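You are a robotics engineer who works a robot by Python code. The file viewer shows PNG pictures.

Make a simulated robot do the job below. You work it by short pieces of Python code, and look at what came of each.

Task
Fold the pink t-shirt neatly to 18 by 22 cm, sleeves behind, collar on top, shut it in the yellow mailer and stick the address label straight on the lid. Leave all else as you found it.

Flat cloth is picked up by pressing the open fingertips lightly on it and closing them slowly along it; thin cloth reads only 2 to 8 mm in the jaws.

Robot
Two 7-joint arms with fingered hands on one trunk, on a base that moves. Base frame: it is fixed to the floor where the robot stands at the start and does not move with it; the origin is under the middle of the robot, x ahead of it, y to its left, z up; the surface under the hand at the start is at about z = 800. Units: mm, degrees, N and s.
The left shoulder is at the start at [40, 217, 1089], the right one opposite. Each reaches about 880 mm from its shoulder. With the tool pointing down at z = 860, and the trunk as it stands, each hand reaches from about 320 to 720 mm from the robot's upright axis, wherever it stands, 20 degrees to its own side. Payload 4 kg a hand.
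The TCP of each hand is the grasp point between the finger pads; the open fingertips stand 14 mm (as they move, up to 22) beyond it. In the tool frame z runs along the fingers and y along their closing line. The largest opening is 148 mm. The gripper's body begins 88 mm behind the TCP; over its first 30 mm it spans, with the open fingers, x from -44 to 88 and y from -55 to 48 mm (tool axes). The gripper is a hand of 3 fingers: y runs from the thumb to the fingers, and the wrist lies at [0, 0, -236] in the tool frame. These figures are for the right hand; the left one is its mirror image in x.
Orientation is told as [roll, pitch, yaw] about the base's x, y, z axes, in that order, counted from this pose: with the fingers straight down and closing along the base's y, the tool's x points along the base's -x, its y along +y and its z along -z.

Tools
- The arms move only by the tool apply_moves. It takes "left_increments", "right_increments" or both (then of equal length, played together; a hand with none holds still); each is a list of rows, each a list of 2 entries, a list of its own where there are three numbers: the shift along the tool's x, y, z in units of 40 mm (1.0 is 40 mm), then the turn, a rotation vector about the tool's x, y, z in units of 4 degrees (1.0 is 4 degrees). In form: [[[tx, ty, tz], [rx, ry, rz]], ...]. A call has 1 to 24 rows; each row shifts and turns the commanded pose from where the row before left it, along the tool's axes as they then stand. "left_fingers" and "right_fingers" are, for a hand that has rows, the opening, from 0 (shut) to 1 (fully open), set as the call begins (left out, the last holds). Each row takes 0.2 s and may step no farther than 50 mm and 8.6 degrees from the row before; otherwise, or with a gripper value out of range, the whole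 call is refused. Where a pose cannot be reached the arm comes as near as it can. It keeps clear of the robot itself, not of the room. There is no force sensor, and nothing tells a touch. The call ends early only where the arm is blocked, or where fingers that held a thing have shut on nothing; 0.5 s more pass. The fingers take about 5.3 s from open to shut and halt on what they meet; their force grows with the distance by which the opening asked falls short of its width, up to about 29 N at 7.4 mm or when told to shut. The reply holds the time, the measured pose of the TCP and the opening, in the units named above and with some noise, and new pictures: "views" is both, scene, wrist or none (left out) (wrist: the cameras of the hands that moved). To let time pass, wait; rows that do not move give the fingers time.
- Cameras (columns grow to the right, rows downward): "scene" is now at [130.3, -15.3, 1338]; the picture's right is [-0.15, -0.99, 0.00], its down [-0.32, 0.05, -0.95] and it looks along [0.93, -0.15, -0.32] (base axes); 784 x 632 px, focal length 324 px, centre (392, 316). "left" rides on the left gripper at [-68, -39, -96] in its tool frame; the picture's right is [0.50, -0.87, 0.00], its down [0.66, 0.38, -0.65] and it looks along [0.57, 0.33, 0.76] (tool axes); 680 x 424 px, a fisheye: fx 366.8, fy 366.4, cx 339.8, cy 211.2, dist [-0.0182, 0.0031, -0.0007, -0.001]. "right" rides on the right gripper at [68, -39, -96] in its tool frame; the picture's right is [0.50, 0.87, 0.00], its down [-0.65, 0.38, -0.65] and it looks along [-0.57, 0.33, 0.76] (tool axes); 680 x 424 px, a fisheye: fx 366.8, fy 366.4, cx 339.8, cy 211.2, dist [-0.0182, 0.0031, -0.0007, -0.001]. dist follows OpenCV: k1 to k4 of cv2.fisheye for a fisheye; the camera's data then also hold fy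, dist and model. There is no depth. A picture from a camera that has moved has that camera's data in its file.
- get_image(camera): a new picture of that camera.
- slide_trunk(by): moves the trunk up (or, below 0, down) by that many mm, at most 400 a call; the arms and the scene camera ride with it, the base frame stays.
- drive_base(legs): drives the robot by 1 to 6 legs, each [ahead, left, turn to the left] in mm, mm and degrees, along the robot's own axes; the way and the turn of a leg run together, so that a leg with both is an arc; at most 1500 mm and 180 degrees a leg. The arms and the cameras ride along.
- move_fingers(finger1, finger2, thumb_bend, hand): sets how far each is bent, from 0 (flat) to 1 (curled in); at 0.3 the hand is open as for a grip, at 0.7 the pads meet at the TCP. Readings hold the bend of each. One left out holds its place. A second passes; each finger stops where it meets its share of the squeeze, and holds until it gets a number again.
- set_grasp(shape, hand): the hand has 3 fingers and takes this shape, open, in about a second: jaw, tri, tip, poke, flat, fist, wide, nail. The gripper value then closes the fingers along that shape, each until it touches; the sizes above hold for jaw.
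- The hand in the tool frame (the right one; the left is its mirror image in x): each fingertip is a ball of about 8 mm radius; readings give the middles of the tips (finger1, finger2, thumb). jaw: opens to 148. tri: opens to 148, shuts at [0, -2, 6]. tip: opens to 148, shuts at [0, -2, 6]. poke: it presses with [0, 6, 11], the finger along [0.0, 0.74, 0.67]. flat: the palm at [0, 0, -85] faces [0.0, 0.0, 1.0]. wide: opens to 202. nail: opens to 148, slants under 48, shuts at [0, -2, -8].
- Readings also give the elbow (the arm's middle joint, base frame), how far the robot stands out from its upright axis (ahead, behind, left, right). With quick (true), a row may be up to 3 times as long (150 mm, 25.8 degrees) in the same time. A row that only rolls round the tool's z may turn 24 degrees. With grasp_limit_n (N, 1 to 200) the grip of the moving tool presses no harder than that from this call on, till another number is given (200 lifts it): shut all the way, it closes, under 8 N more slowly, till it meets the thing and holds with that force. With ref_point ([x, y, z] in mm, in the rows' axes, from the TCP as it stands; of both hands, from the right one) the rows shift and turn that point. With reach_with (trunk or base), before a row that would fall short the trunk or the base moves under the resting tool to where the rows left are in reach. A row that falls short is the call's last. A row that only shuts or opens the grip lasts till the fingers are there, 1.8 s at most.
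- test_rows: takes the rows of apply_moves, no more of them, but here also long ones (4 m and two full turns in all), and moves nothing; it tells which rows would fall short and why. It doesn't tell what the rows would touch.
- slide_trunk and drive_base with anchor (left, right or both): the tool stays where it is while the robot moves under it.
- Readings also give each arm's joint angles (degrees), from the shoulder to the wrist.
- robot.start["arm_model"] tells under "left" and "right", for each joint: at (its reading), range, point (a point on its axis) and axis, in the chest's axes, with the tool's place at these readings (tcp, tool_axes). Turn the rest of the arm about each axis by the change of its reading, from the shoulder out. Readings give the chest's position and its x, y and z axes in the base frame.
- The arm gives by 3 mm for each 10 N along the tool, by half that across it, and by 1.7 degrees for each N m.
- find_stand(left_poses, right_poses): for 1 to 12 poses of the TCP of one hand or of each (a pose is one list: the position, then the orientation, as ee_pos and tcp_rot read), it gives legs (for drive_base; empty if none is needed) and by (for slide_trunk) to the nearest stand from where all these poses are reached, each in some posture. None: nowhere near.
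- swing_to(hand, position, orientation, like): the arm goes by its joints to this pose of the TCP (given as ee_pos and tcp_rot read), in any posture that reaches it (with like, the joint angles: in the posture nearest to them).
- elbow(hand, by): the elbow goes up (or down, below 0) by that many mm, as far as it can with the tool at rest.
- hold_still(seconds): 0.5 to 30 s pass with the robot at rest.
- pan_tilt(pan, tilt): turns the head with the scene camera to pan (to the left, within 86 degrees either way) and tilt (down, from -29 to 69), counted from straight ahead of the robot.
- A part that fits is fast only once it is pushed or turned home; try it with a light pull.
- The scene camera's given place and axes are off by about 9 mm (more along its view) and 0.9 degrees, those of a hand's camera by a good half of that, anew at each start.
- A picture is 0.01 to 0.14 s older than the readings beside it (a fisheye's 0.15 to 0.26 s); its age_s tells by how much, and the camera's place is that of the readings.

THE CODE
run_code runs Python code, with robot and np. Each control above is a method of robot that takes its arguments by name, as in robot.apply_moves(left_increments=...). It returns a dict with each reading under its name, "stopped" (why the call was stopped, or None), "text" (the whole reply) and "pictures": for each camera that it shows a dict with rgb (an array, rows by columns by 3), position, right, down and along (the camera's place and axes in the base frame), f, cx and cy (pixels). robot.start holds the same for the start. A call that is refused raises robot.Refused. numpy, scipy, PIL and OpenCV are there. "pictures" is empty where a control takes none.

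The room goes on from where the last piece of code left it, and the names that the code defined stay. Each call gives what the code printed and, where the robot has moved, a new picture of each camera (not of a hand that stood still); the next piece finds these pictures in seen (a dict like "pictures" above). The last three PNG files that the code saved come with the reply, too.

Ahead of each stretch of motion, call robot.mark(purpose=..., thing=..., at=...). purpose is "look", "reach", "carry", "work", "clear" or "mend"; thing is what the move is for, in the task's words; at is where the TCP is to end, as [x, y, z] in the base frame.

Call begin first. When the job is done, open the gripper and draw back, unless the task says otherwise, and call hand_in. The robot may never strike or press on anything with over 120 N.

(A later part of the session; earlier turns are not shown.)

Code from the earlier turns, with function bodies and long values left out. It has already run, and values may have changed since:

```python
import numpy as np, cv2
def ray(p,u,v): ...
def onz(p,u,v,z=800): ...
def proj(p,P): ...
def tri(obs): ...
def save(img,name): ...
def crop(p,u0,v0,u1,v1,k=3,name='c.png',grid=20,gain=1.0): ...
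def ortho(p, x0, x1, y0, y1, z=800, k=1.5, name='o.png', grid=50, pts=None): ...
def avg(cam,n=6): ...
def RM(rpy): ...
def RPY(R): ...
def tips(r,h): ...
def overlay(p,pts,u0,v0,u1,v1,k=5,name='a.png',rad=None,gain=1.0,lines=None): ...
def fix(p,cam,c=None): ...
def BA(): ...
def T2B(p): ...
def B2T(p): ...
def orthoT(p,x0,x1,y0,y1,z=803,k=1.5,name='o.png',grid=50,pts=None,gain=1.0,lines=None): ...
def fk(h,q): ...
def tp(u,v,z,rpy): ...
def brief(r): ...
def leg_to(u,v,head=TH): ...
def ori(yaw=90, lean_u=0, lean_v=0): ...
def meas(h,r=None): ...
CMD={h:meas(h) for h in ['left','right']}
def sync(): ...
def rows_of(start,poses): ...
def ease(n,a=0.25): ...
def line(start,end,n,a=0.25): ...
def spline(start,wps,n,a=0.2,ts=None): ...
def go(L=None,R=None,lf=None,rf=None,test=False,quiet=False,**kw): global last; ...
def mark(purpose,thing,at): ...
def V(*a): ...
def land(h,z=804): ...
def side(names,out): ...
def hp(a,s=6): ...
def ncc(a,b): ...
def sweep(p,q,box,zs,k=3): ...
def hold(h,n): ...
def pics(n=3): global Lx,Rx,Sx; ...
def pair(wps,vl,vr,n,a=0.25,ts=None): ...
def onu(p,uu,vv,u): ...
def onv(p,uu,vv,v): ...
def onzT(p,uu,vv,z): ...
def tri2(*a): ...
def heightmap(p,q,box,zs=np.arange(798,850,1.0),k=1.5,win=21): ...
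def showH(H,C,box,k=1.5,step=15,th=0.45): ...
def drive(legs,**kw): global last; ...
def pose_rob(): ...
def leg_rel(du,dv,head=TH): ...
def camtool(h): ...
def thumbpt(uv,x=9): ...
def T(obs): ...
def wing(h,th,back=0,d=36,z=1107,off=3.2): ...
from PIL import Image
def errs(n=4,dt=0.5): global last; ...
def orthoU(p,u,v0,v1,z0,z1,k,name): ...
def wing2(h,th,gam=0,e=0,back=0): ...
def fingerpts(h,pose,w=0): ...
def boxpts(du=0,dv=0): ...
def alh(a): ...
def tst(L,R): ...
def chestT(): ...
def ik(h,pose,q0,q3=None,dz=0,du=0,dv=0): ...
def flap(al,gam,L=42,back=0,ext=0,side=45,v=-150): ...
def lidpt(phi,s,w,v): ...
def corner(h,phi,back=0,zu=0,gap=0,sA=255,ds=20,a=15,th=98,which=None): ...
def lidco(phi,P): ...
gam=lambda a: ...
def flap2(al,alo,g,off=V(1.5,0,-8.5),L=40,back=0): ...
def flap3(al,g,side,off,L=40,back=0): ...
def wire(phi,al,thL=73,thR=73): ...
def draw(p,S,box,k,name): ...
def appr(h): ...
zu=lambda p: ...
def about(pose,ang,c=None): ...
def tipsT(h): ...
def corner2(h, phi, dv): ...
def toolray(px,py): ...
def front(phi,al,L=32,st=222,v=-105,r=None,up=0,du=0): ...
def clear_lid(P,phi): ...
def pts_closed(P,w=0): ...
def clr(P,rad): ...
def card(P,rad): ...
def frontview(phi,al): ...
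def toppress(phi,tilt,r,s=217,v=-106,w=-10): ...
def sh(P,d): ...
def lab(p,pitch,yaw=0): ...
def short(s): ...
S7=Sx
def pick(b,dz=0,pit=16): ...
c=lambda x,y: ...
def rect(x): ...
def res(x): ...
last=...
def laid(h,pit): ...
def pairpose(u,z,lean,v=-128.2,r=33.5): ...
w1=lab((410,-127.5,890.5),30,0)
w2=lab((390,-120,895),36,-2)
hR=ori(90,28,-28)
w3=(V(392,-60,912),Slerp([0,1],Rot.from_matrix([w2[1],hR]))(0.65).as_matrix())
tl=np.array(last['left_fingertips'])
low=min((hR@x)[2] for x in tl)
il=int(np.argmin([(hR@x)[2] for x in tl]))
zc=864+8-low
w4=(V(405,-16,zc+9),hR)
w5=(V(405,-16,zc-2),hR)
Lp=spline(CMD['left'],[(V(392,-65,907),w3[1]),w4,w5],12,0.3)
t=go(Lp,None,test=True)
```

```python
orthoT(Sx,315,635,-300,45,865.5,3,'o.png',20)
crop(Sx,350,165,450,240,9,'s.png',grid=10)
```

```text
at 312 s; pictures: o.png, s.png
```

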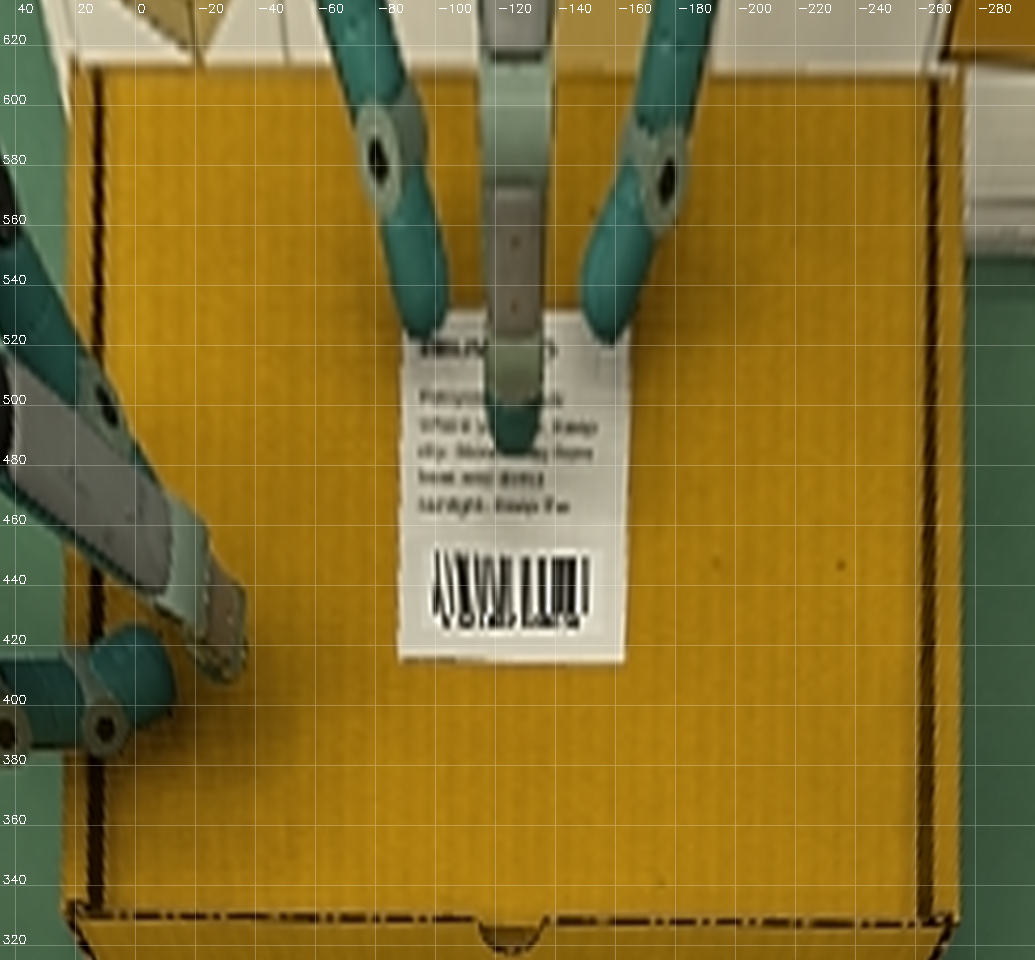

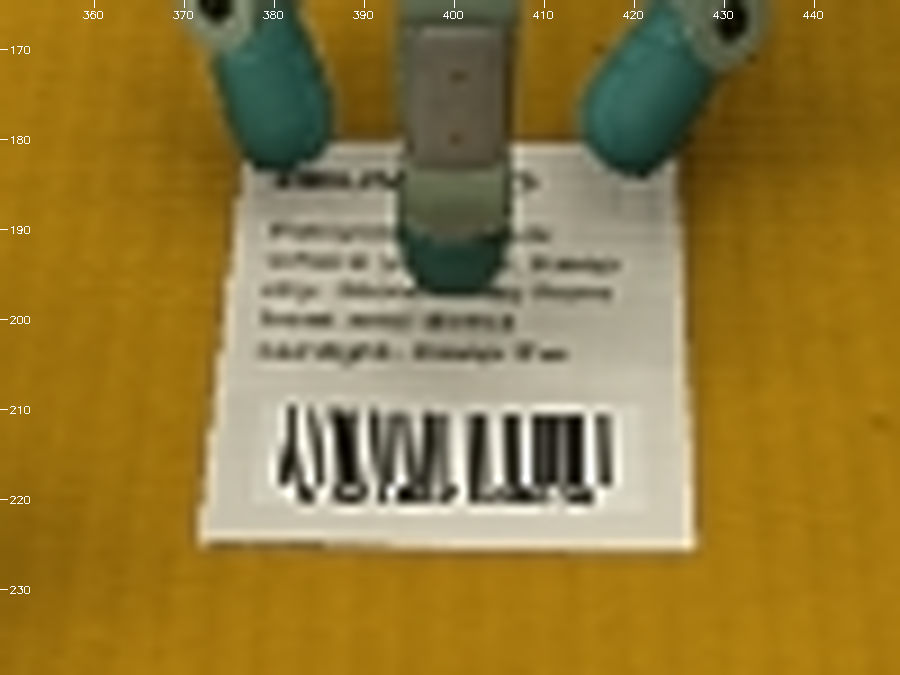

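```python
Rp=[pairpose(522.5,871.8,-5,v=-128),pairpose(521,872.2,-1.5,v=-128)]+[pairpose(521-(521-470)*s,872.2-0.6*s,0.8,v=-128+0.4*s) for s in ease(6,0.3)]
print(short(tst(None,Rp)))
mark('work','smooth the address label down',pairpose(421,871,0.8)[0])
go(line(CMD['left'],(CMD['left'][0]+V(0,0,-1.5),CMD['left'][1]),2,0.5)+[(CMD['left'][0]+V(0,0,-1.5),CMD['left'][1])]*6,Rp)
print(np.round(tipsT('right'),1))
pics(4); orthoT(Sx,315,635,-300,45,865.5,3,'o.png',20);
```

```text
every row is in reach
left at [405.4 -16.1 885.1] err [ 0.4 -0.1  2.4] rot err [ 0.6 -0.3  0. ] w 15.4 tips [[-13.7, 8.8, 6.1], [15.0, 7.3, 6.5], [0.1, -15.7, 6.3]] q [116.8, 51.3, -98.9, 131.8, -113.3, 66.6, 68.3]
right at [ 454.4 -126.9  878.3] err [1.3 0.7 0.9] rot err [-0.3 -0.3  0. ] w 50.0 tips [[26.6, 16.7, 5.6], [-27.0, 14.5, 4.3], [0.2, -32.7, 6.4]] q [114.9, 9.6, -99.5, 80.7, -101.0, 108.2, -25.5]
t 314.5 chest z 957.3 stopped None
[[ 469.2 -154.7  873.1]
 [ 423.9 -126.   873.4]
 [ 471.1  -98.7  872.1]]
at 314 s; pictures: scene, right, o.png
```

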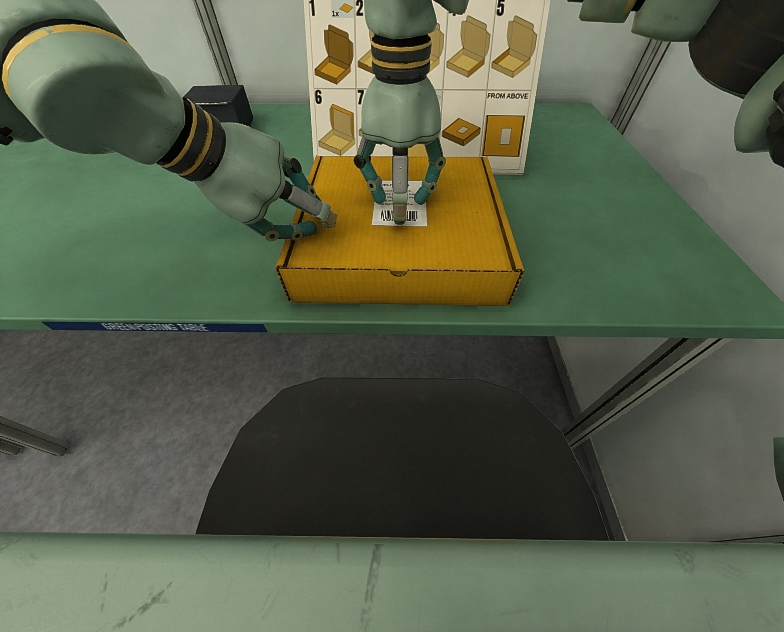

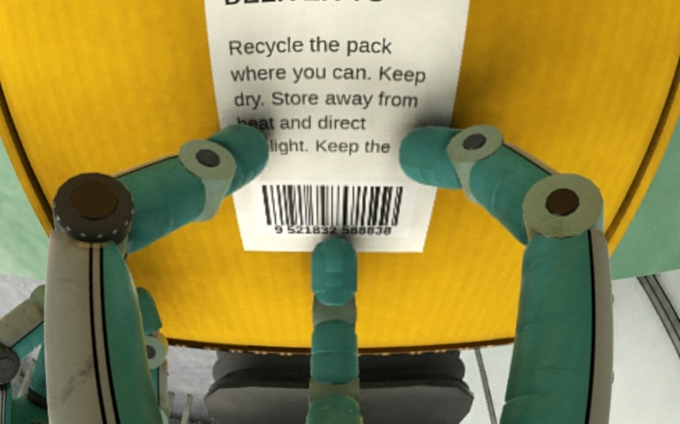

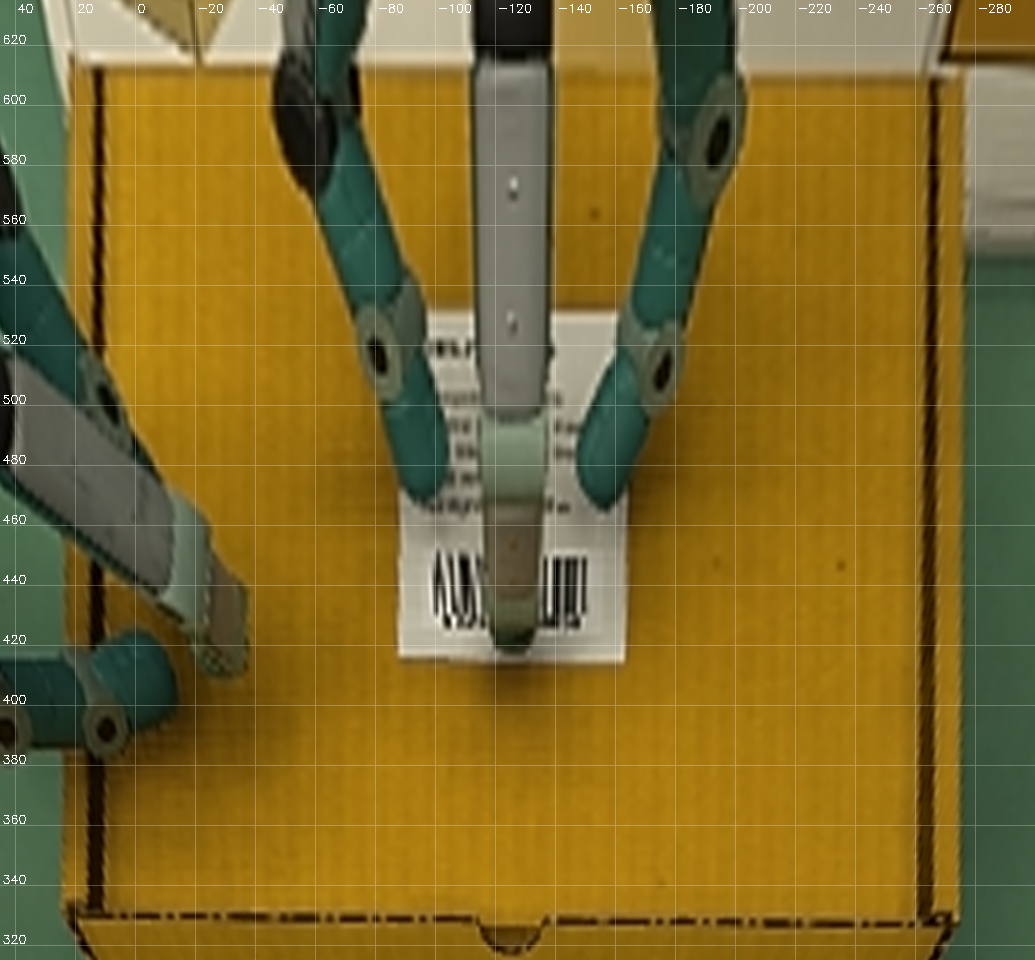

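```python
Rp=[pairpose(470-(470-420)*s,871.0-1.0*s,0.5,v=-127.6) for s in ease(6,0.3)]
R2=[pairpose(420,869.8,-2*min(1,(i+1)/4),v=-127.6,r=max(12,33.5-3.2*(i+1))) for i in range(7)]
R2+=[pairpose(420+(525-420)*s,869.8+1.6*s,-2,v=-127.6-0.3*s,r=12) for s in ease(11,0.25)]
print(short(tst(None,Rp+R2)))
go(None,Rp); print(np.round(tipsT('right'),1))
go(None,R2,rf=(12-8)/74+0.01); print(np.round(tipsT('right'),1))
pics(4); orthoT(Sx,315,635,-300,45,865.5,3,'o.png',20);
```

```text
every row is in reach
right at [ 405.2 -127.2  877.6] err [2.  0.4 1.7] rot err [-0.5 -0.4  0.1] w 51.1 tips [[28.4, 16.5, 6.4], [-28.6, 16.7, 5.7], [-0.4, -32.9, 4.0]] q [115.5, 12.3, -96.5, 92.8, -100.6, 107.4, -15.4]
t 316.2 chest z 957.3 stopped None
[[ 421.7 -155.7  871.7]
 [ 372.2 -127.4  871.4]
 [ 421.3  -98.5  873.6]]
right at [ 425.7 -127.7  879.3] err [-93.6   0.2   1.7] rot err [-0.1 -0.1  0. ] w 9.5 tips [[12.6, 5.3, 6.8], [-9.8, 5.7, 5.2], [0.3, -15.6, 7.7]] q [115.1, 10.9, -98.2, 85.2, -98.8, 109.2, -22.7]
t 319.1 chest z 957.2 stopped stopped in row 10 (right hand): the held thing left the tool; the commanded pose is now the measured one
[[ 433.7 -138.6  872.2]
 [ 414.1 -127.7  874.5]
 [ 433.4 -114.3  871.3]]
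at 320 s; pictures: scene, right, o.png
```

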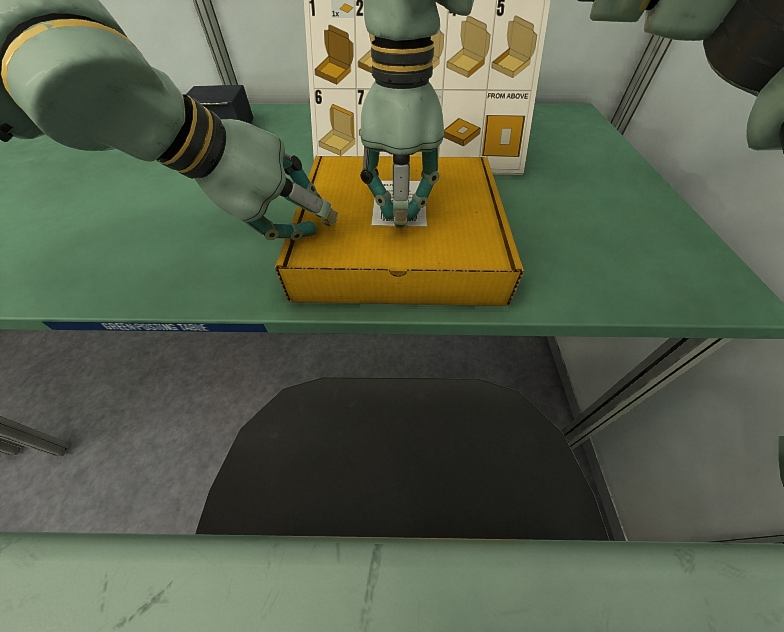

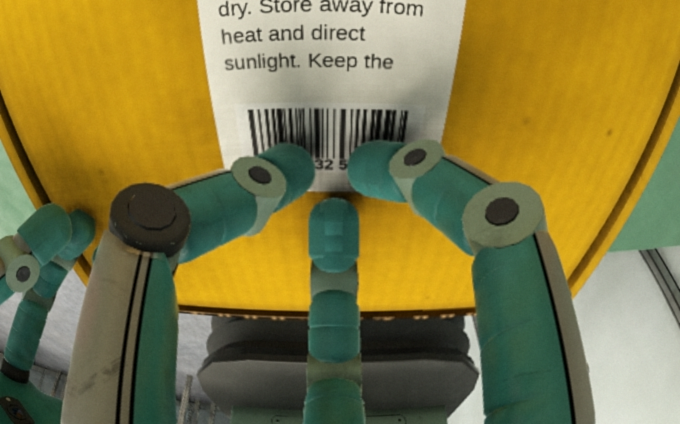

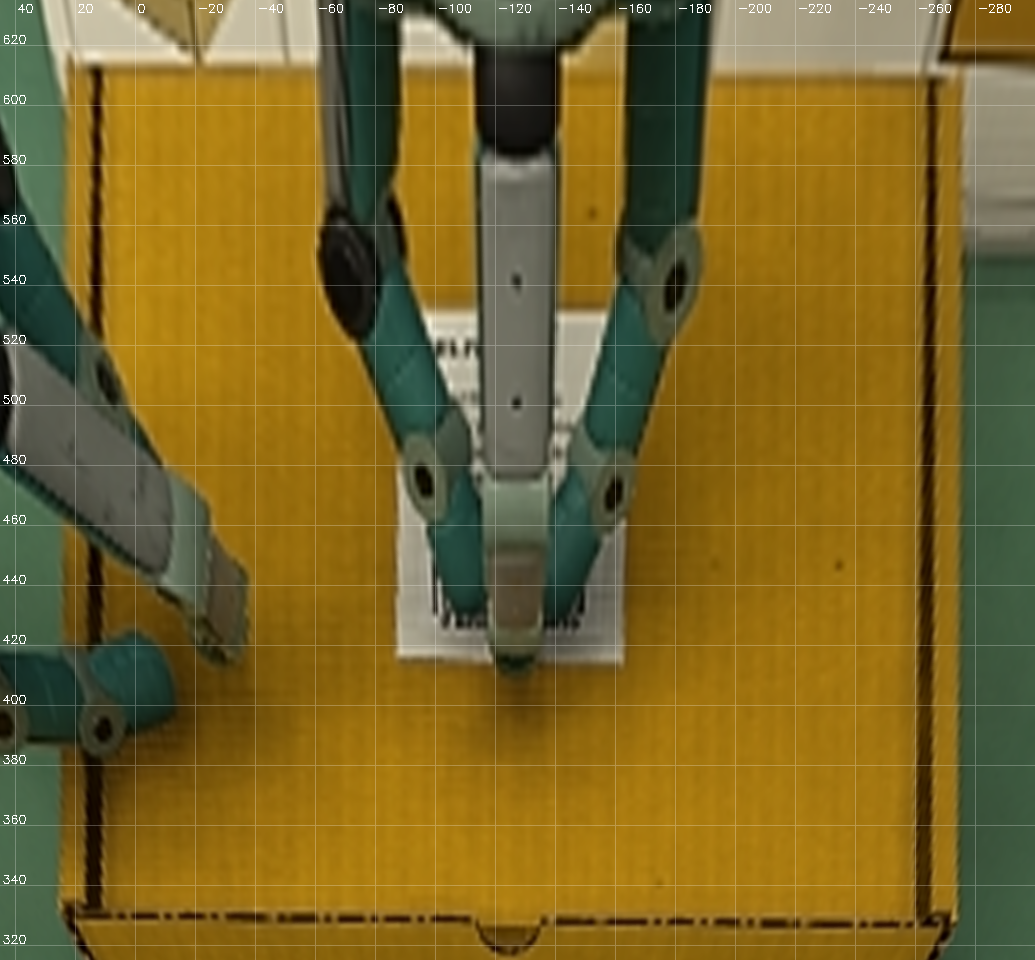

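```python
CMD['right']=meas('right')
R2=[pairpose(433.5+(525-433.5)*s,870.3+1.0*s,-2-3*min(1,4*s),v=-127.4,r=13) for s in ease(11,0.25)]
print(np.round(CMD['right'][0],1),np.round(R2[0][0],1),short(tst(None,R2)))
go(None,R2); print(np.round(tipsT('right'),1))
```

```text
[ 425.7 -127.7  879.3] [ 430.6 -127.4  876.6] every row is in reach
right at [ 517.2 -126.6  880.6] err [-1.9  0.8  2.8] rot err [ 0.2 -0.   0.2] w 8.9 tips [[10.1, 6.3, 5.8], [-9.8, 5.7, 5.2], [-0.4, -13.0, 5.9]] q [113.0, -0.2, -107.3, 49.9, -97.2, 117.3, -51.9]
t 322.2 chest z 957.3 stopped None
[[ 522.3 -137.   874.3]
 [ 505.4 -126.6  876.4]
 [ 522.8 -115.1  874.2]]
at 322 s; pictures: scene, right
```

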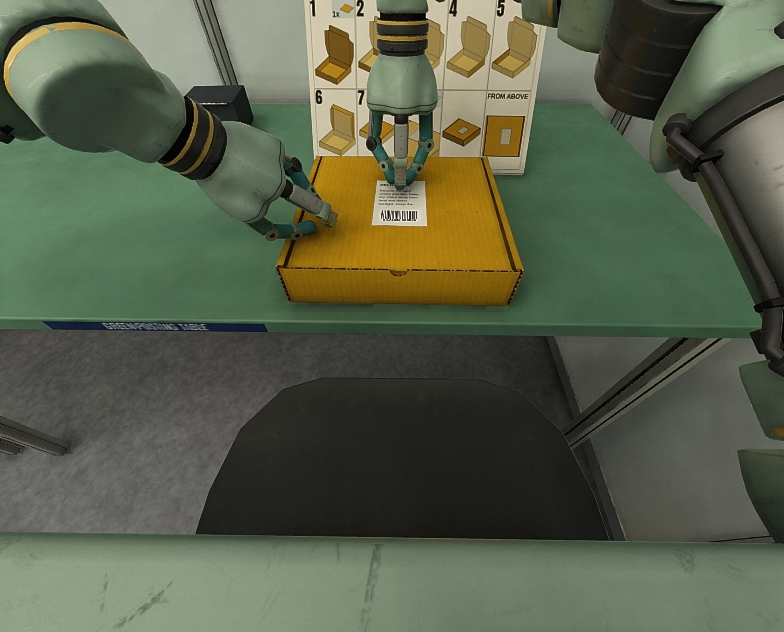

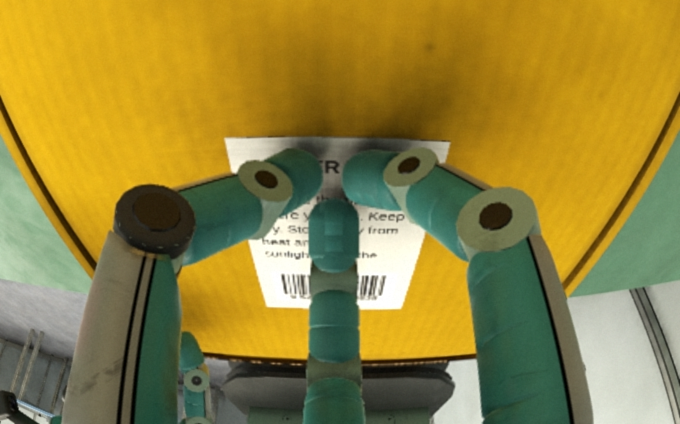

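```python
eL=(V(400,130,1020),ori(90,20,-22)); eR=(V(450,-340,1020),ori(150,8,22))
Lp=spline(CMD['left'],[(CMD['left'][0]+V(0,3,35),CMD['left'][1]),eL],14,0.15); Rp=spline(CMD['right'],[(CMD['right'][0]+V(0,-2,45),CMD['right'][1]),eR],14,0.15)
Lp+= [Lp[-1]]*10; Rp+=[Rp[-1]]*10
t=go(Lp,Rp,test=True)
if 'every row is in reach' in t['text']:
    mark('clear','yellow mailer',eR[0])
    go(Lp,Rp,lf=1,rf=1)
    last=robot.hold_still(seconds=4)
    pics(6); orthoT(Sx,315,635,-300,45,865.5,3,'o.png',0); crop(Sx,160,60,560,330,3,'s.png'); Image.fromarray(Rx['rgb'].astype(np.uint8)).save('r.png')
```

```text
left_increments max step 20.964923981996133 0.935756922391762
right_increments max step 32.135107248904134 2.331868634492246
every row is in reach
left fingertips at the last pose, as now bent (base frame): [[418.0, 31.0, 1011.0], [409.0, 6.0, 1021.0], [435.0, 14.0, 1024.0]]
right fingertips at the last pose, as now bent (base frame): [[351.0, -455.0, 1009.0], [337.0, -441.0, 1011.0], [357.0, -435.0, 1018.0]]
left at [ 400.2  128.  1024.2] err [ 0.2 -2.   4.2] rot err [ 0.5 -0.6 -0. ] w 147.8 tips [[-71.8, 42.7, 6.2], [71.3, 40.5, 6.1], [-0.5, -82.1, 5.8]] q [136.2, 59.3, -99.0, 104.7, -91.0, 100.3, 18.5]
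right at [ 450.5 -339.8 1018.2] err [ 0.5  0.2 -1.8] rot err [0.1 0.1 0.2] w 147.1 tips [[71.8, 40.8, 5.7], [-70.4, 40.4, 5.8], [0.7, -82.1, 6.0]] q [126.1, 45.5, -94.7, 85.4, -91.5, 111.1, -50.1]
t 327.1 chest z 956.6 stopped None
at 331 s; pictures: scene, right, left, o.png, s.png, r.png
```

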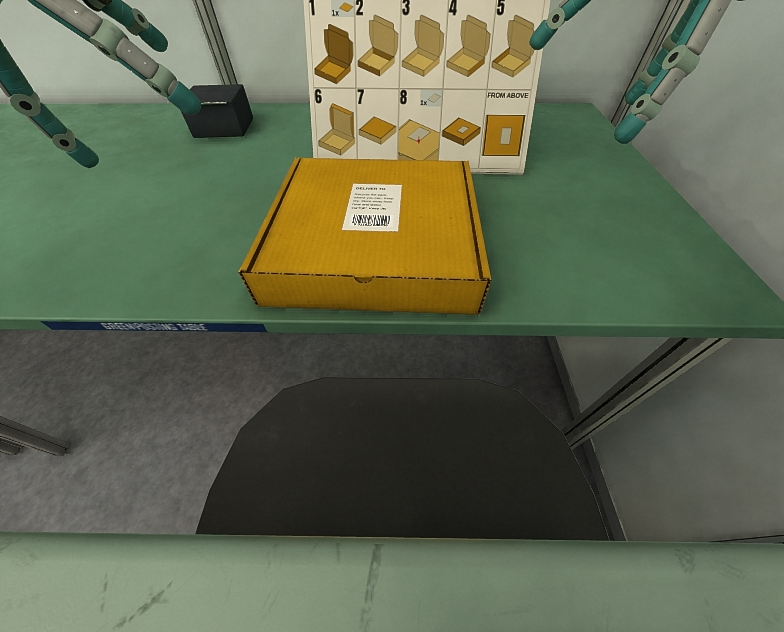

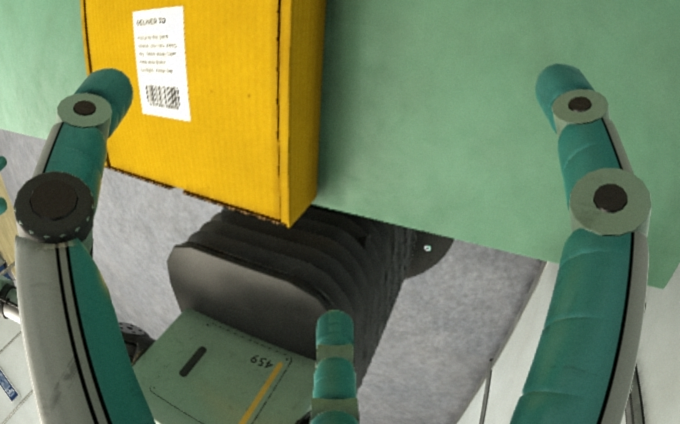

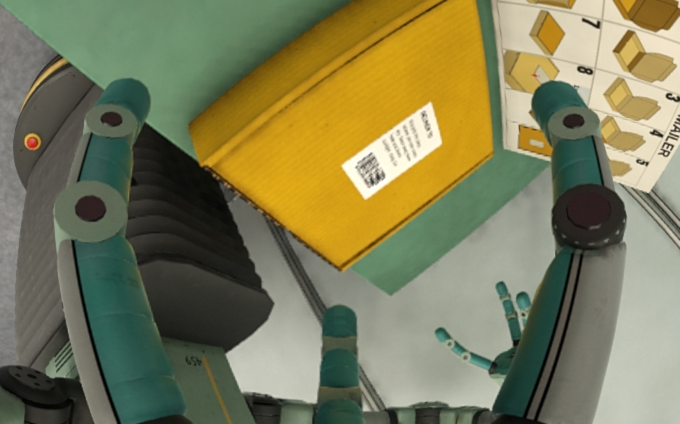

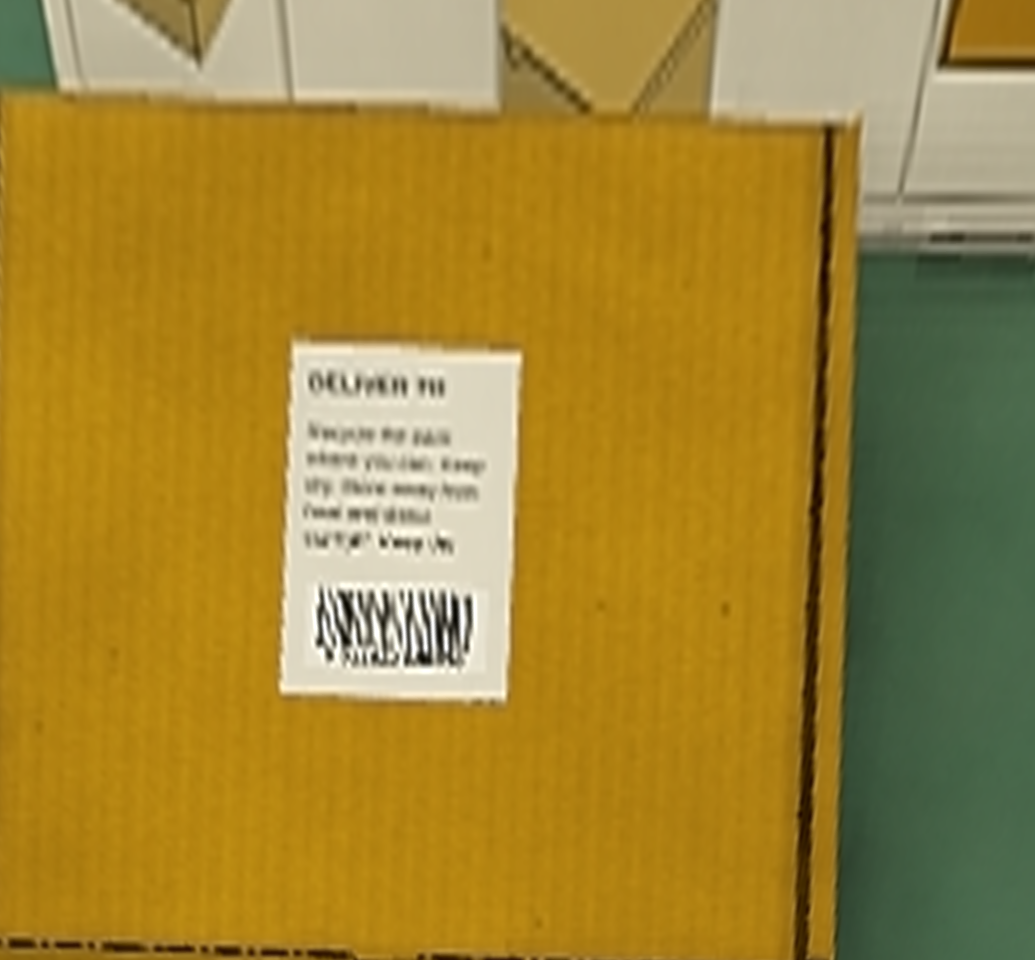

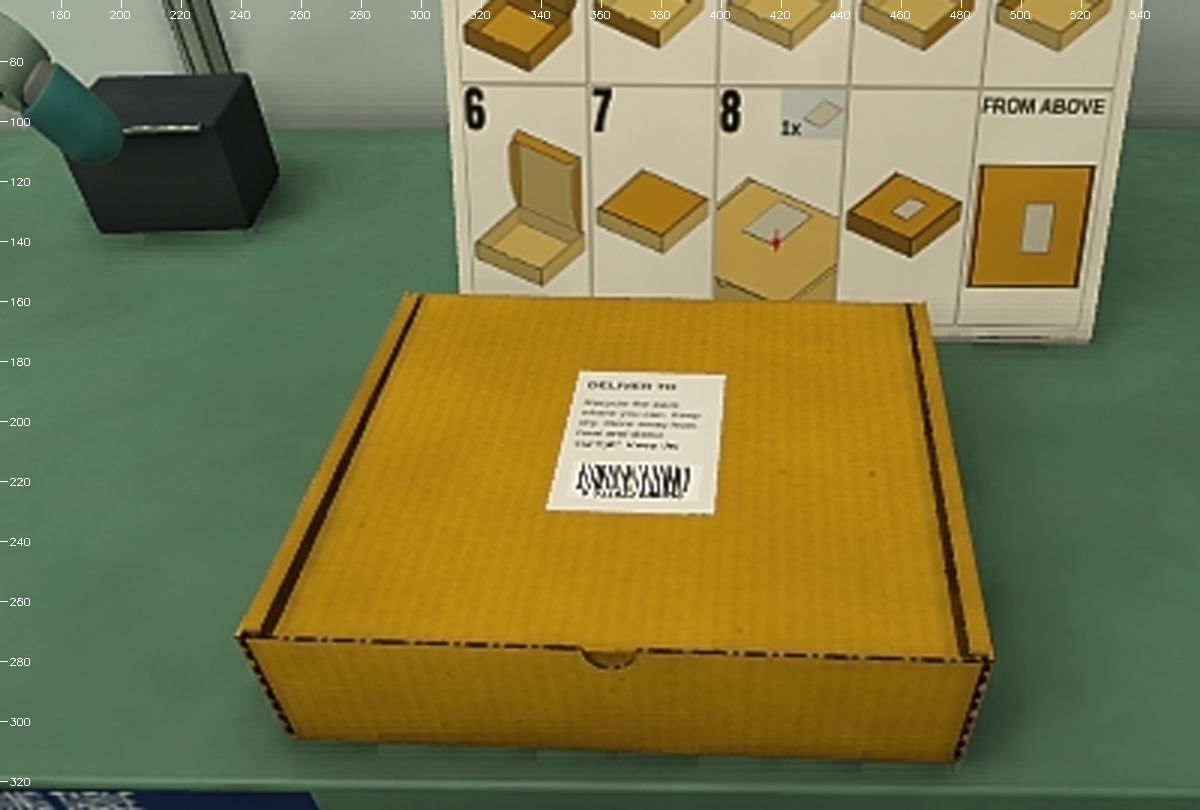

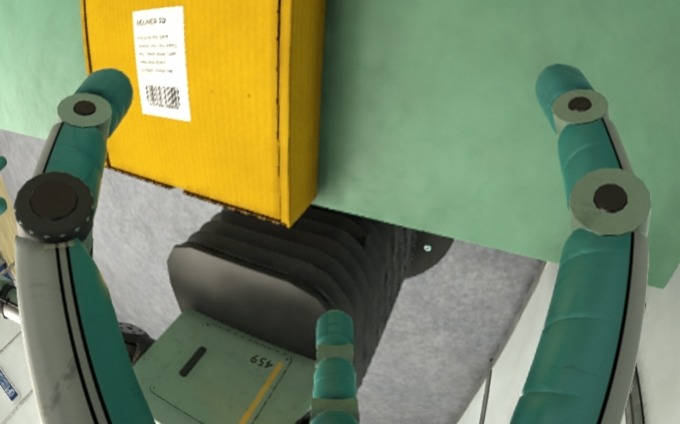

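```python
c=lambda x,y:(160+x/3-0.5,60+y/3-0.5)
q=np.array([onzT(Sx,*c(*x),866) for x in ((405,292),(925,302),(994,659),(234,634))]); print(np.round(q,1))
lb=np.array([onzT(Sx,*c(*x),866) for x in ((580,371),(726,375),(714,514),(546,509))]); print(np.round(lb,1))
yaw=lambda q:(np.degrees(np.arctan2((q[0]+q[1]-q[2]-q[3])[1],(q[0]+q[1]-q[2]-q[3])[0])),np.degrees(np.arctan2(-(q[0]+q[3]-q[1]-q[2])[0],(q[0]+q[3]-q[1]-q[2])[1])))
print('box',np.round(q.mean(0),1),np.round(yaw(q),1),'label',np.round(lb.mean(0),1),np.round(yaw(lb),1),'shift from start',np.round(np.linalg.norm(q.mean(0)[:2]-[476.5,-128]),1))
print('label corners 3D',T([(Sx,*c(726,375)),(Rx,183,6)]),T([(Sx,*c(714,514)),(Rx,190,121)]),T([(Sx,*c(546,509)),(Rx,143,113)]),T([(Sx,*c(580,371)),(Rx,133,11)]))
print('card corner now',onzT(Sx,*c(1092,341),801),'before',onzT(S7,523.5,174.5,801),'dispenser now',onzT(Sx,*c(250,228),801),'before',onzT(S7,243.5,136,801))
print('table edge',onzT(Sx,480,325,801))
orthoT(Sx,295,620,-260,80,865.5,3,'o.png',0); crop(Rx,70,0,350,250,4,'r.png'); crop(Lx,170,0,520,290,3,'l.png')
```

```text
[[ 606.2   57.2  866. ]
 [ 594.3 -241.1  866. ]
 [ 312.  -232.4  866. ]
 [ 322.8   67.   866. ]]
[[ 520.4  -52.6  866. ]
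 [ 516.7 -128.8  866. ]
 [ 401.  -123.6  866. ]
 [ 404.1  -48.3  866. ]]
box [458.8 -87.3 866. ] [-1.9 -2.2] label [460.6 -88.3 866. ] [-2.3 -2.6] shift from start 44.3
label corners 3D (array([ 513.1, -129.2,  867.5]), [0.7, 0.7]) (array([ 400.6, -123.9,  865.9]), [0.4, 0.4]) (array([403.4, -48.9, 865.7]), [0.8, 0.8]) (array([517. , -53.6, 867. ]), [1.0, 1.0])
card corner now [ 673.9 -373.   801. ] before [ 672.2 -373.2  801. ] dispenser now [846.9 246.3 801. ] before [848.7 245.4 801. ]
table edge [ 294.2 -230.5  801. ]
at 331 s; pictures: o.png, r.png, l.png
```

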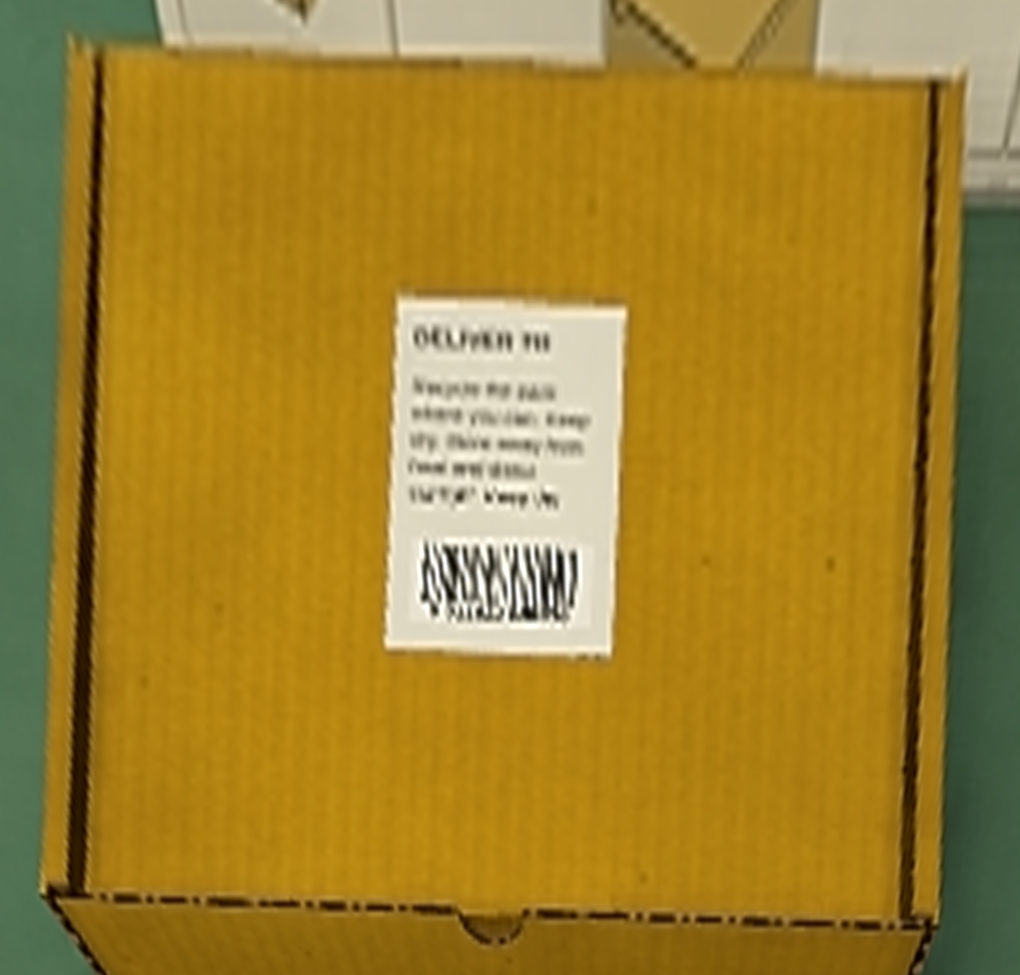

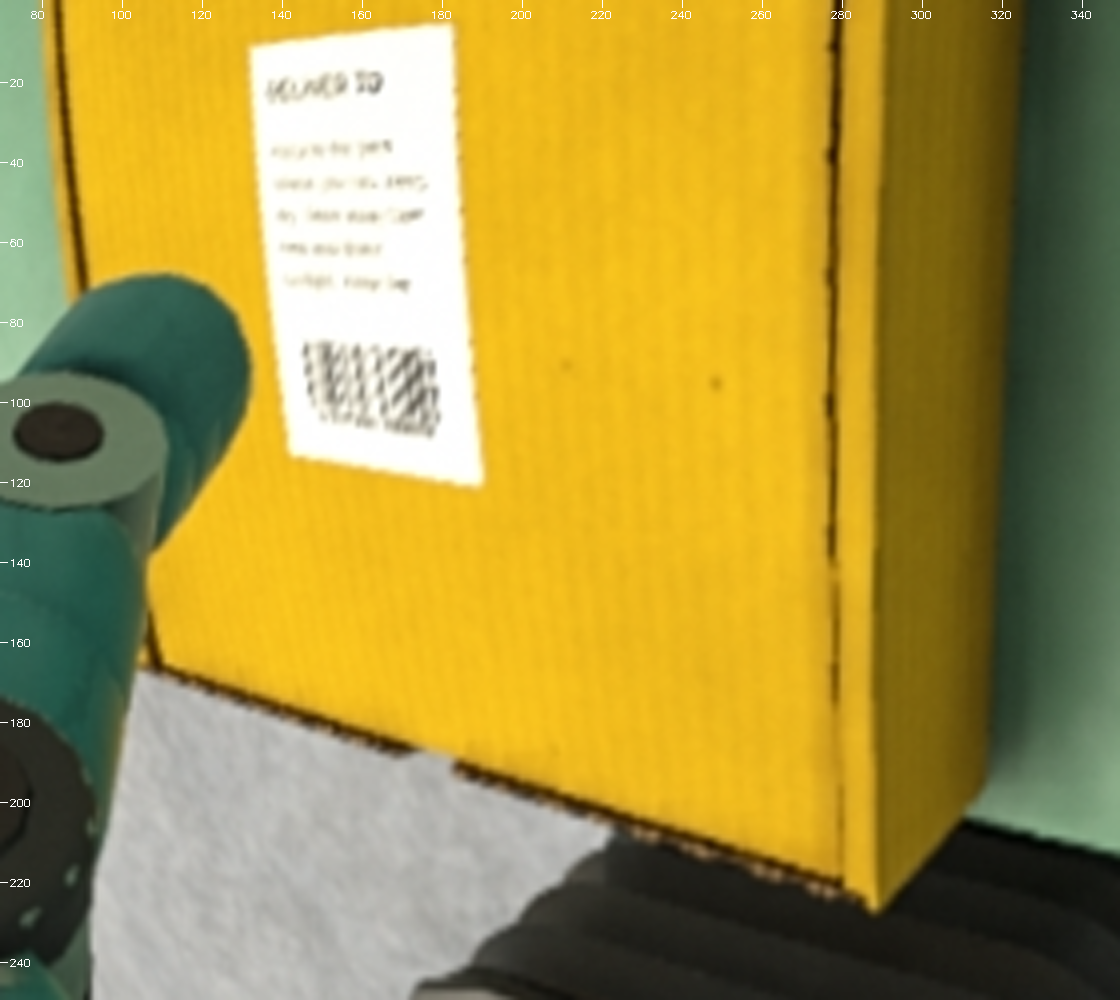

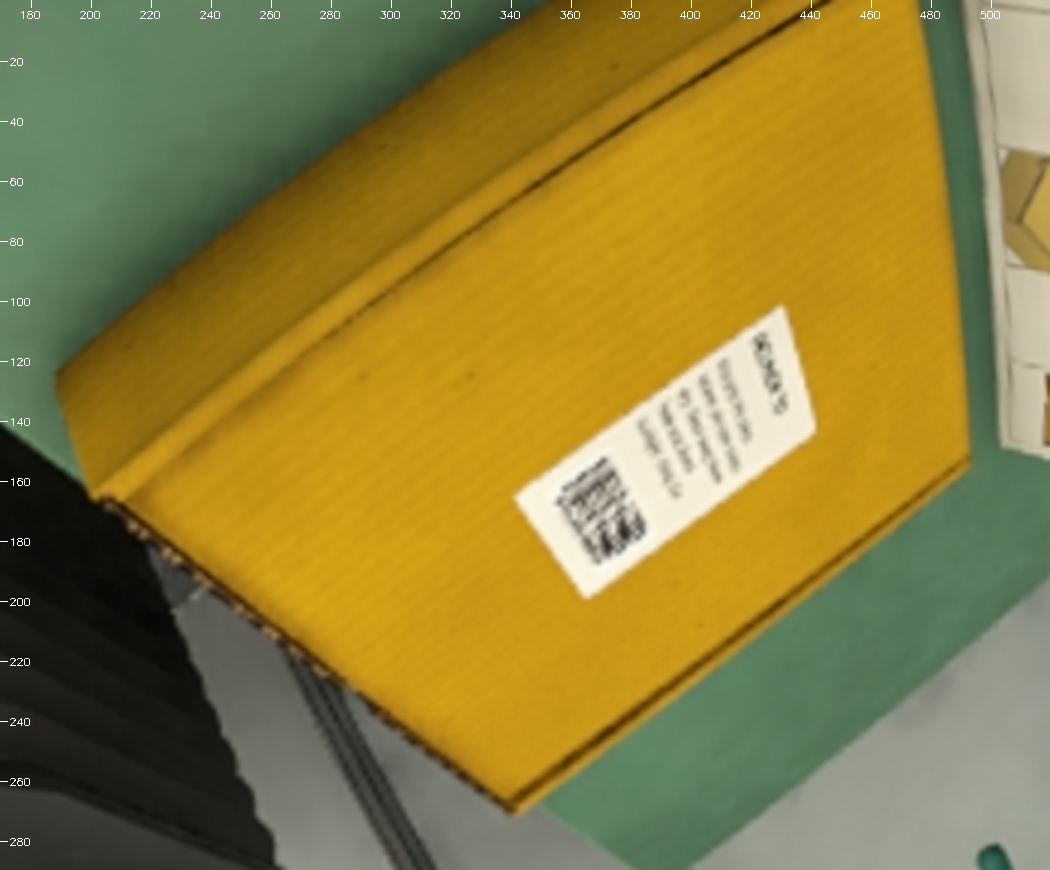

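Request:
hand_in()

```text
Handed in.
```

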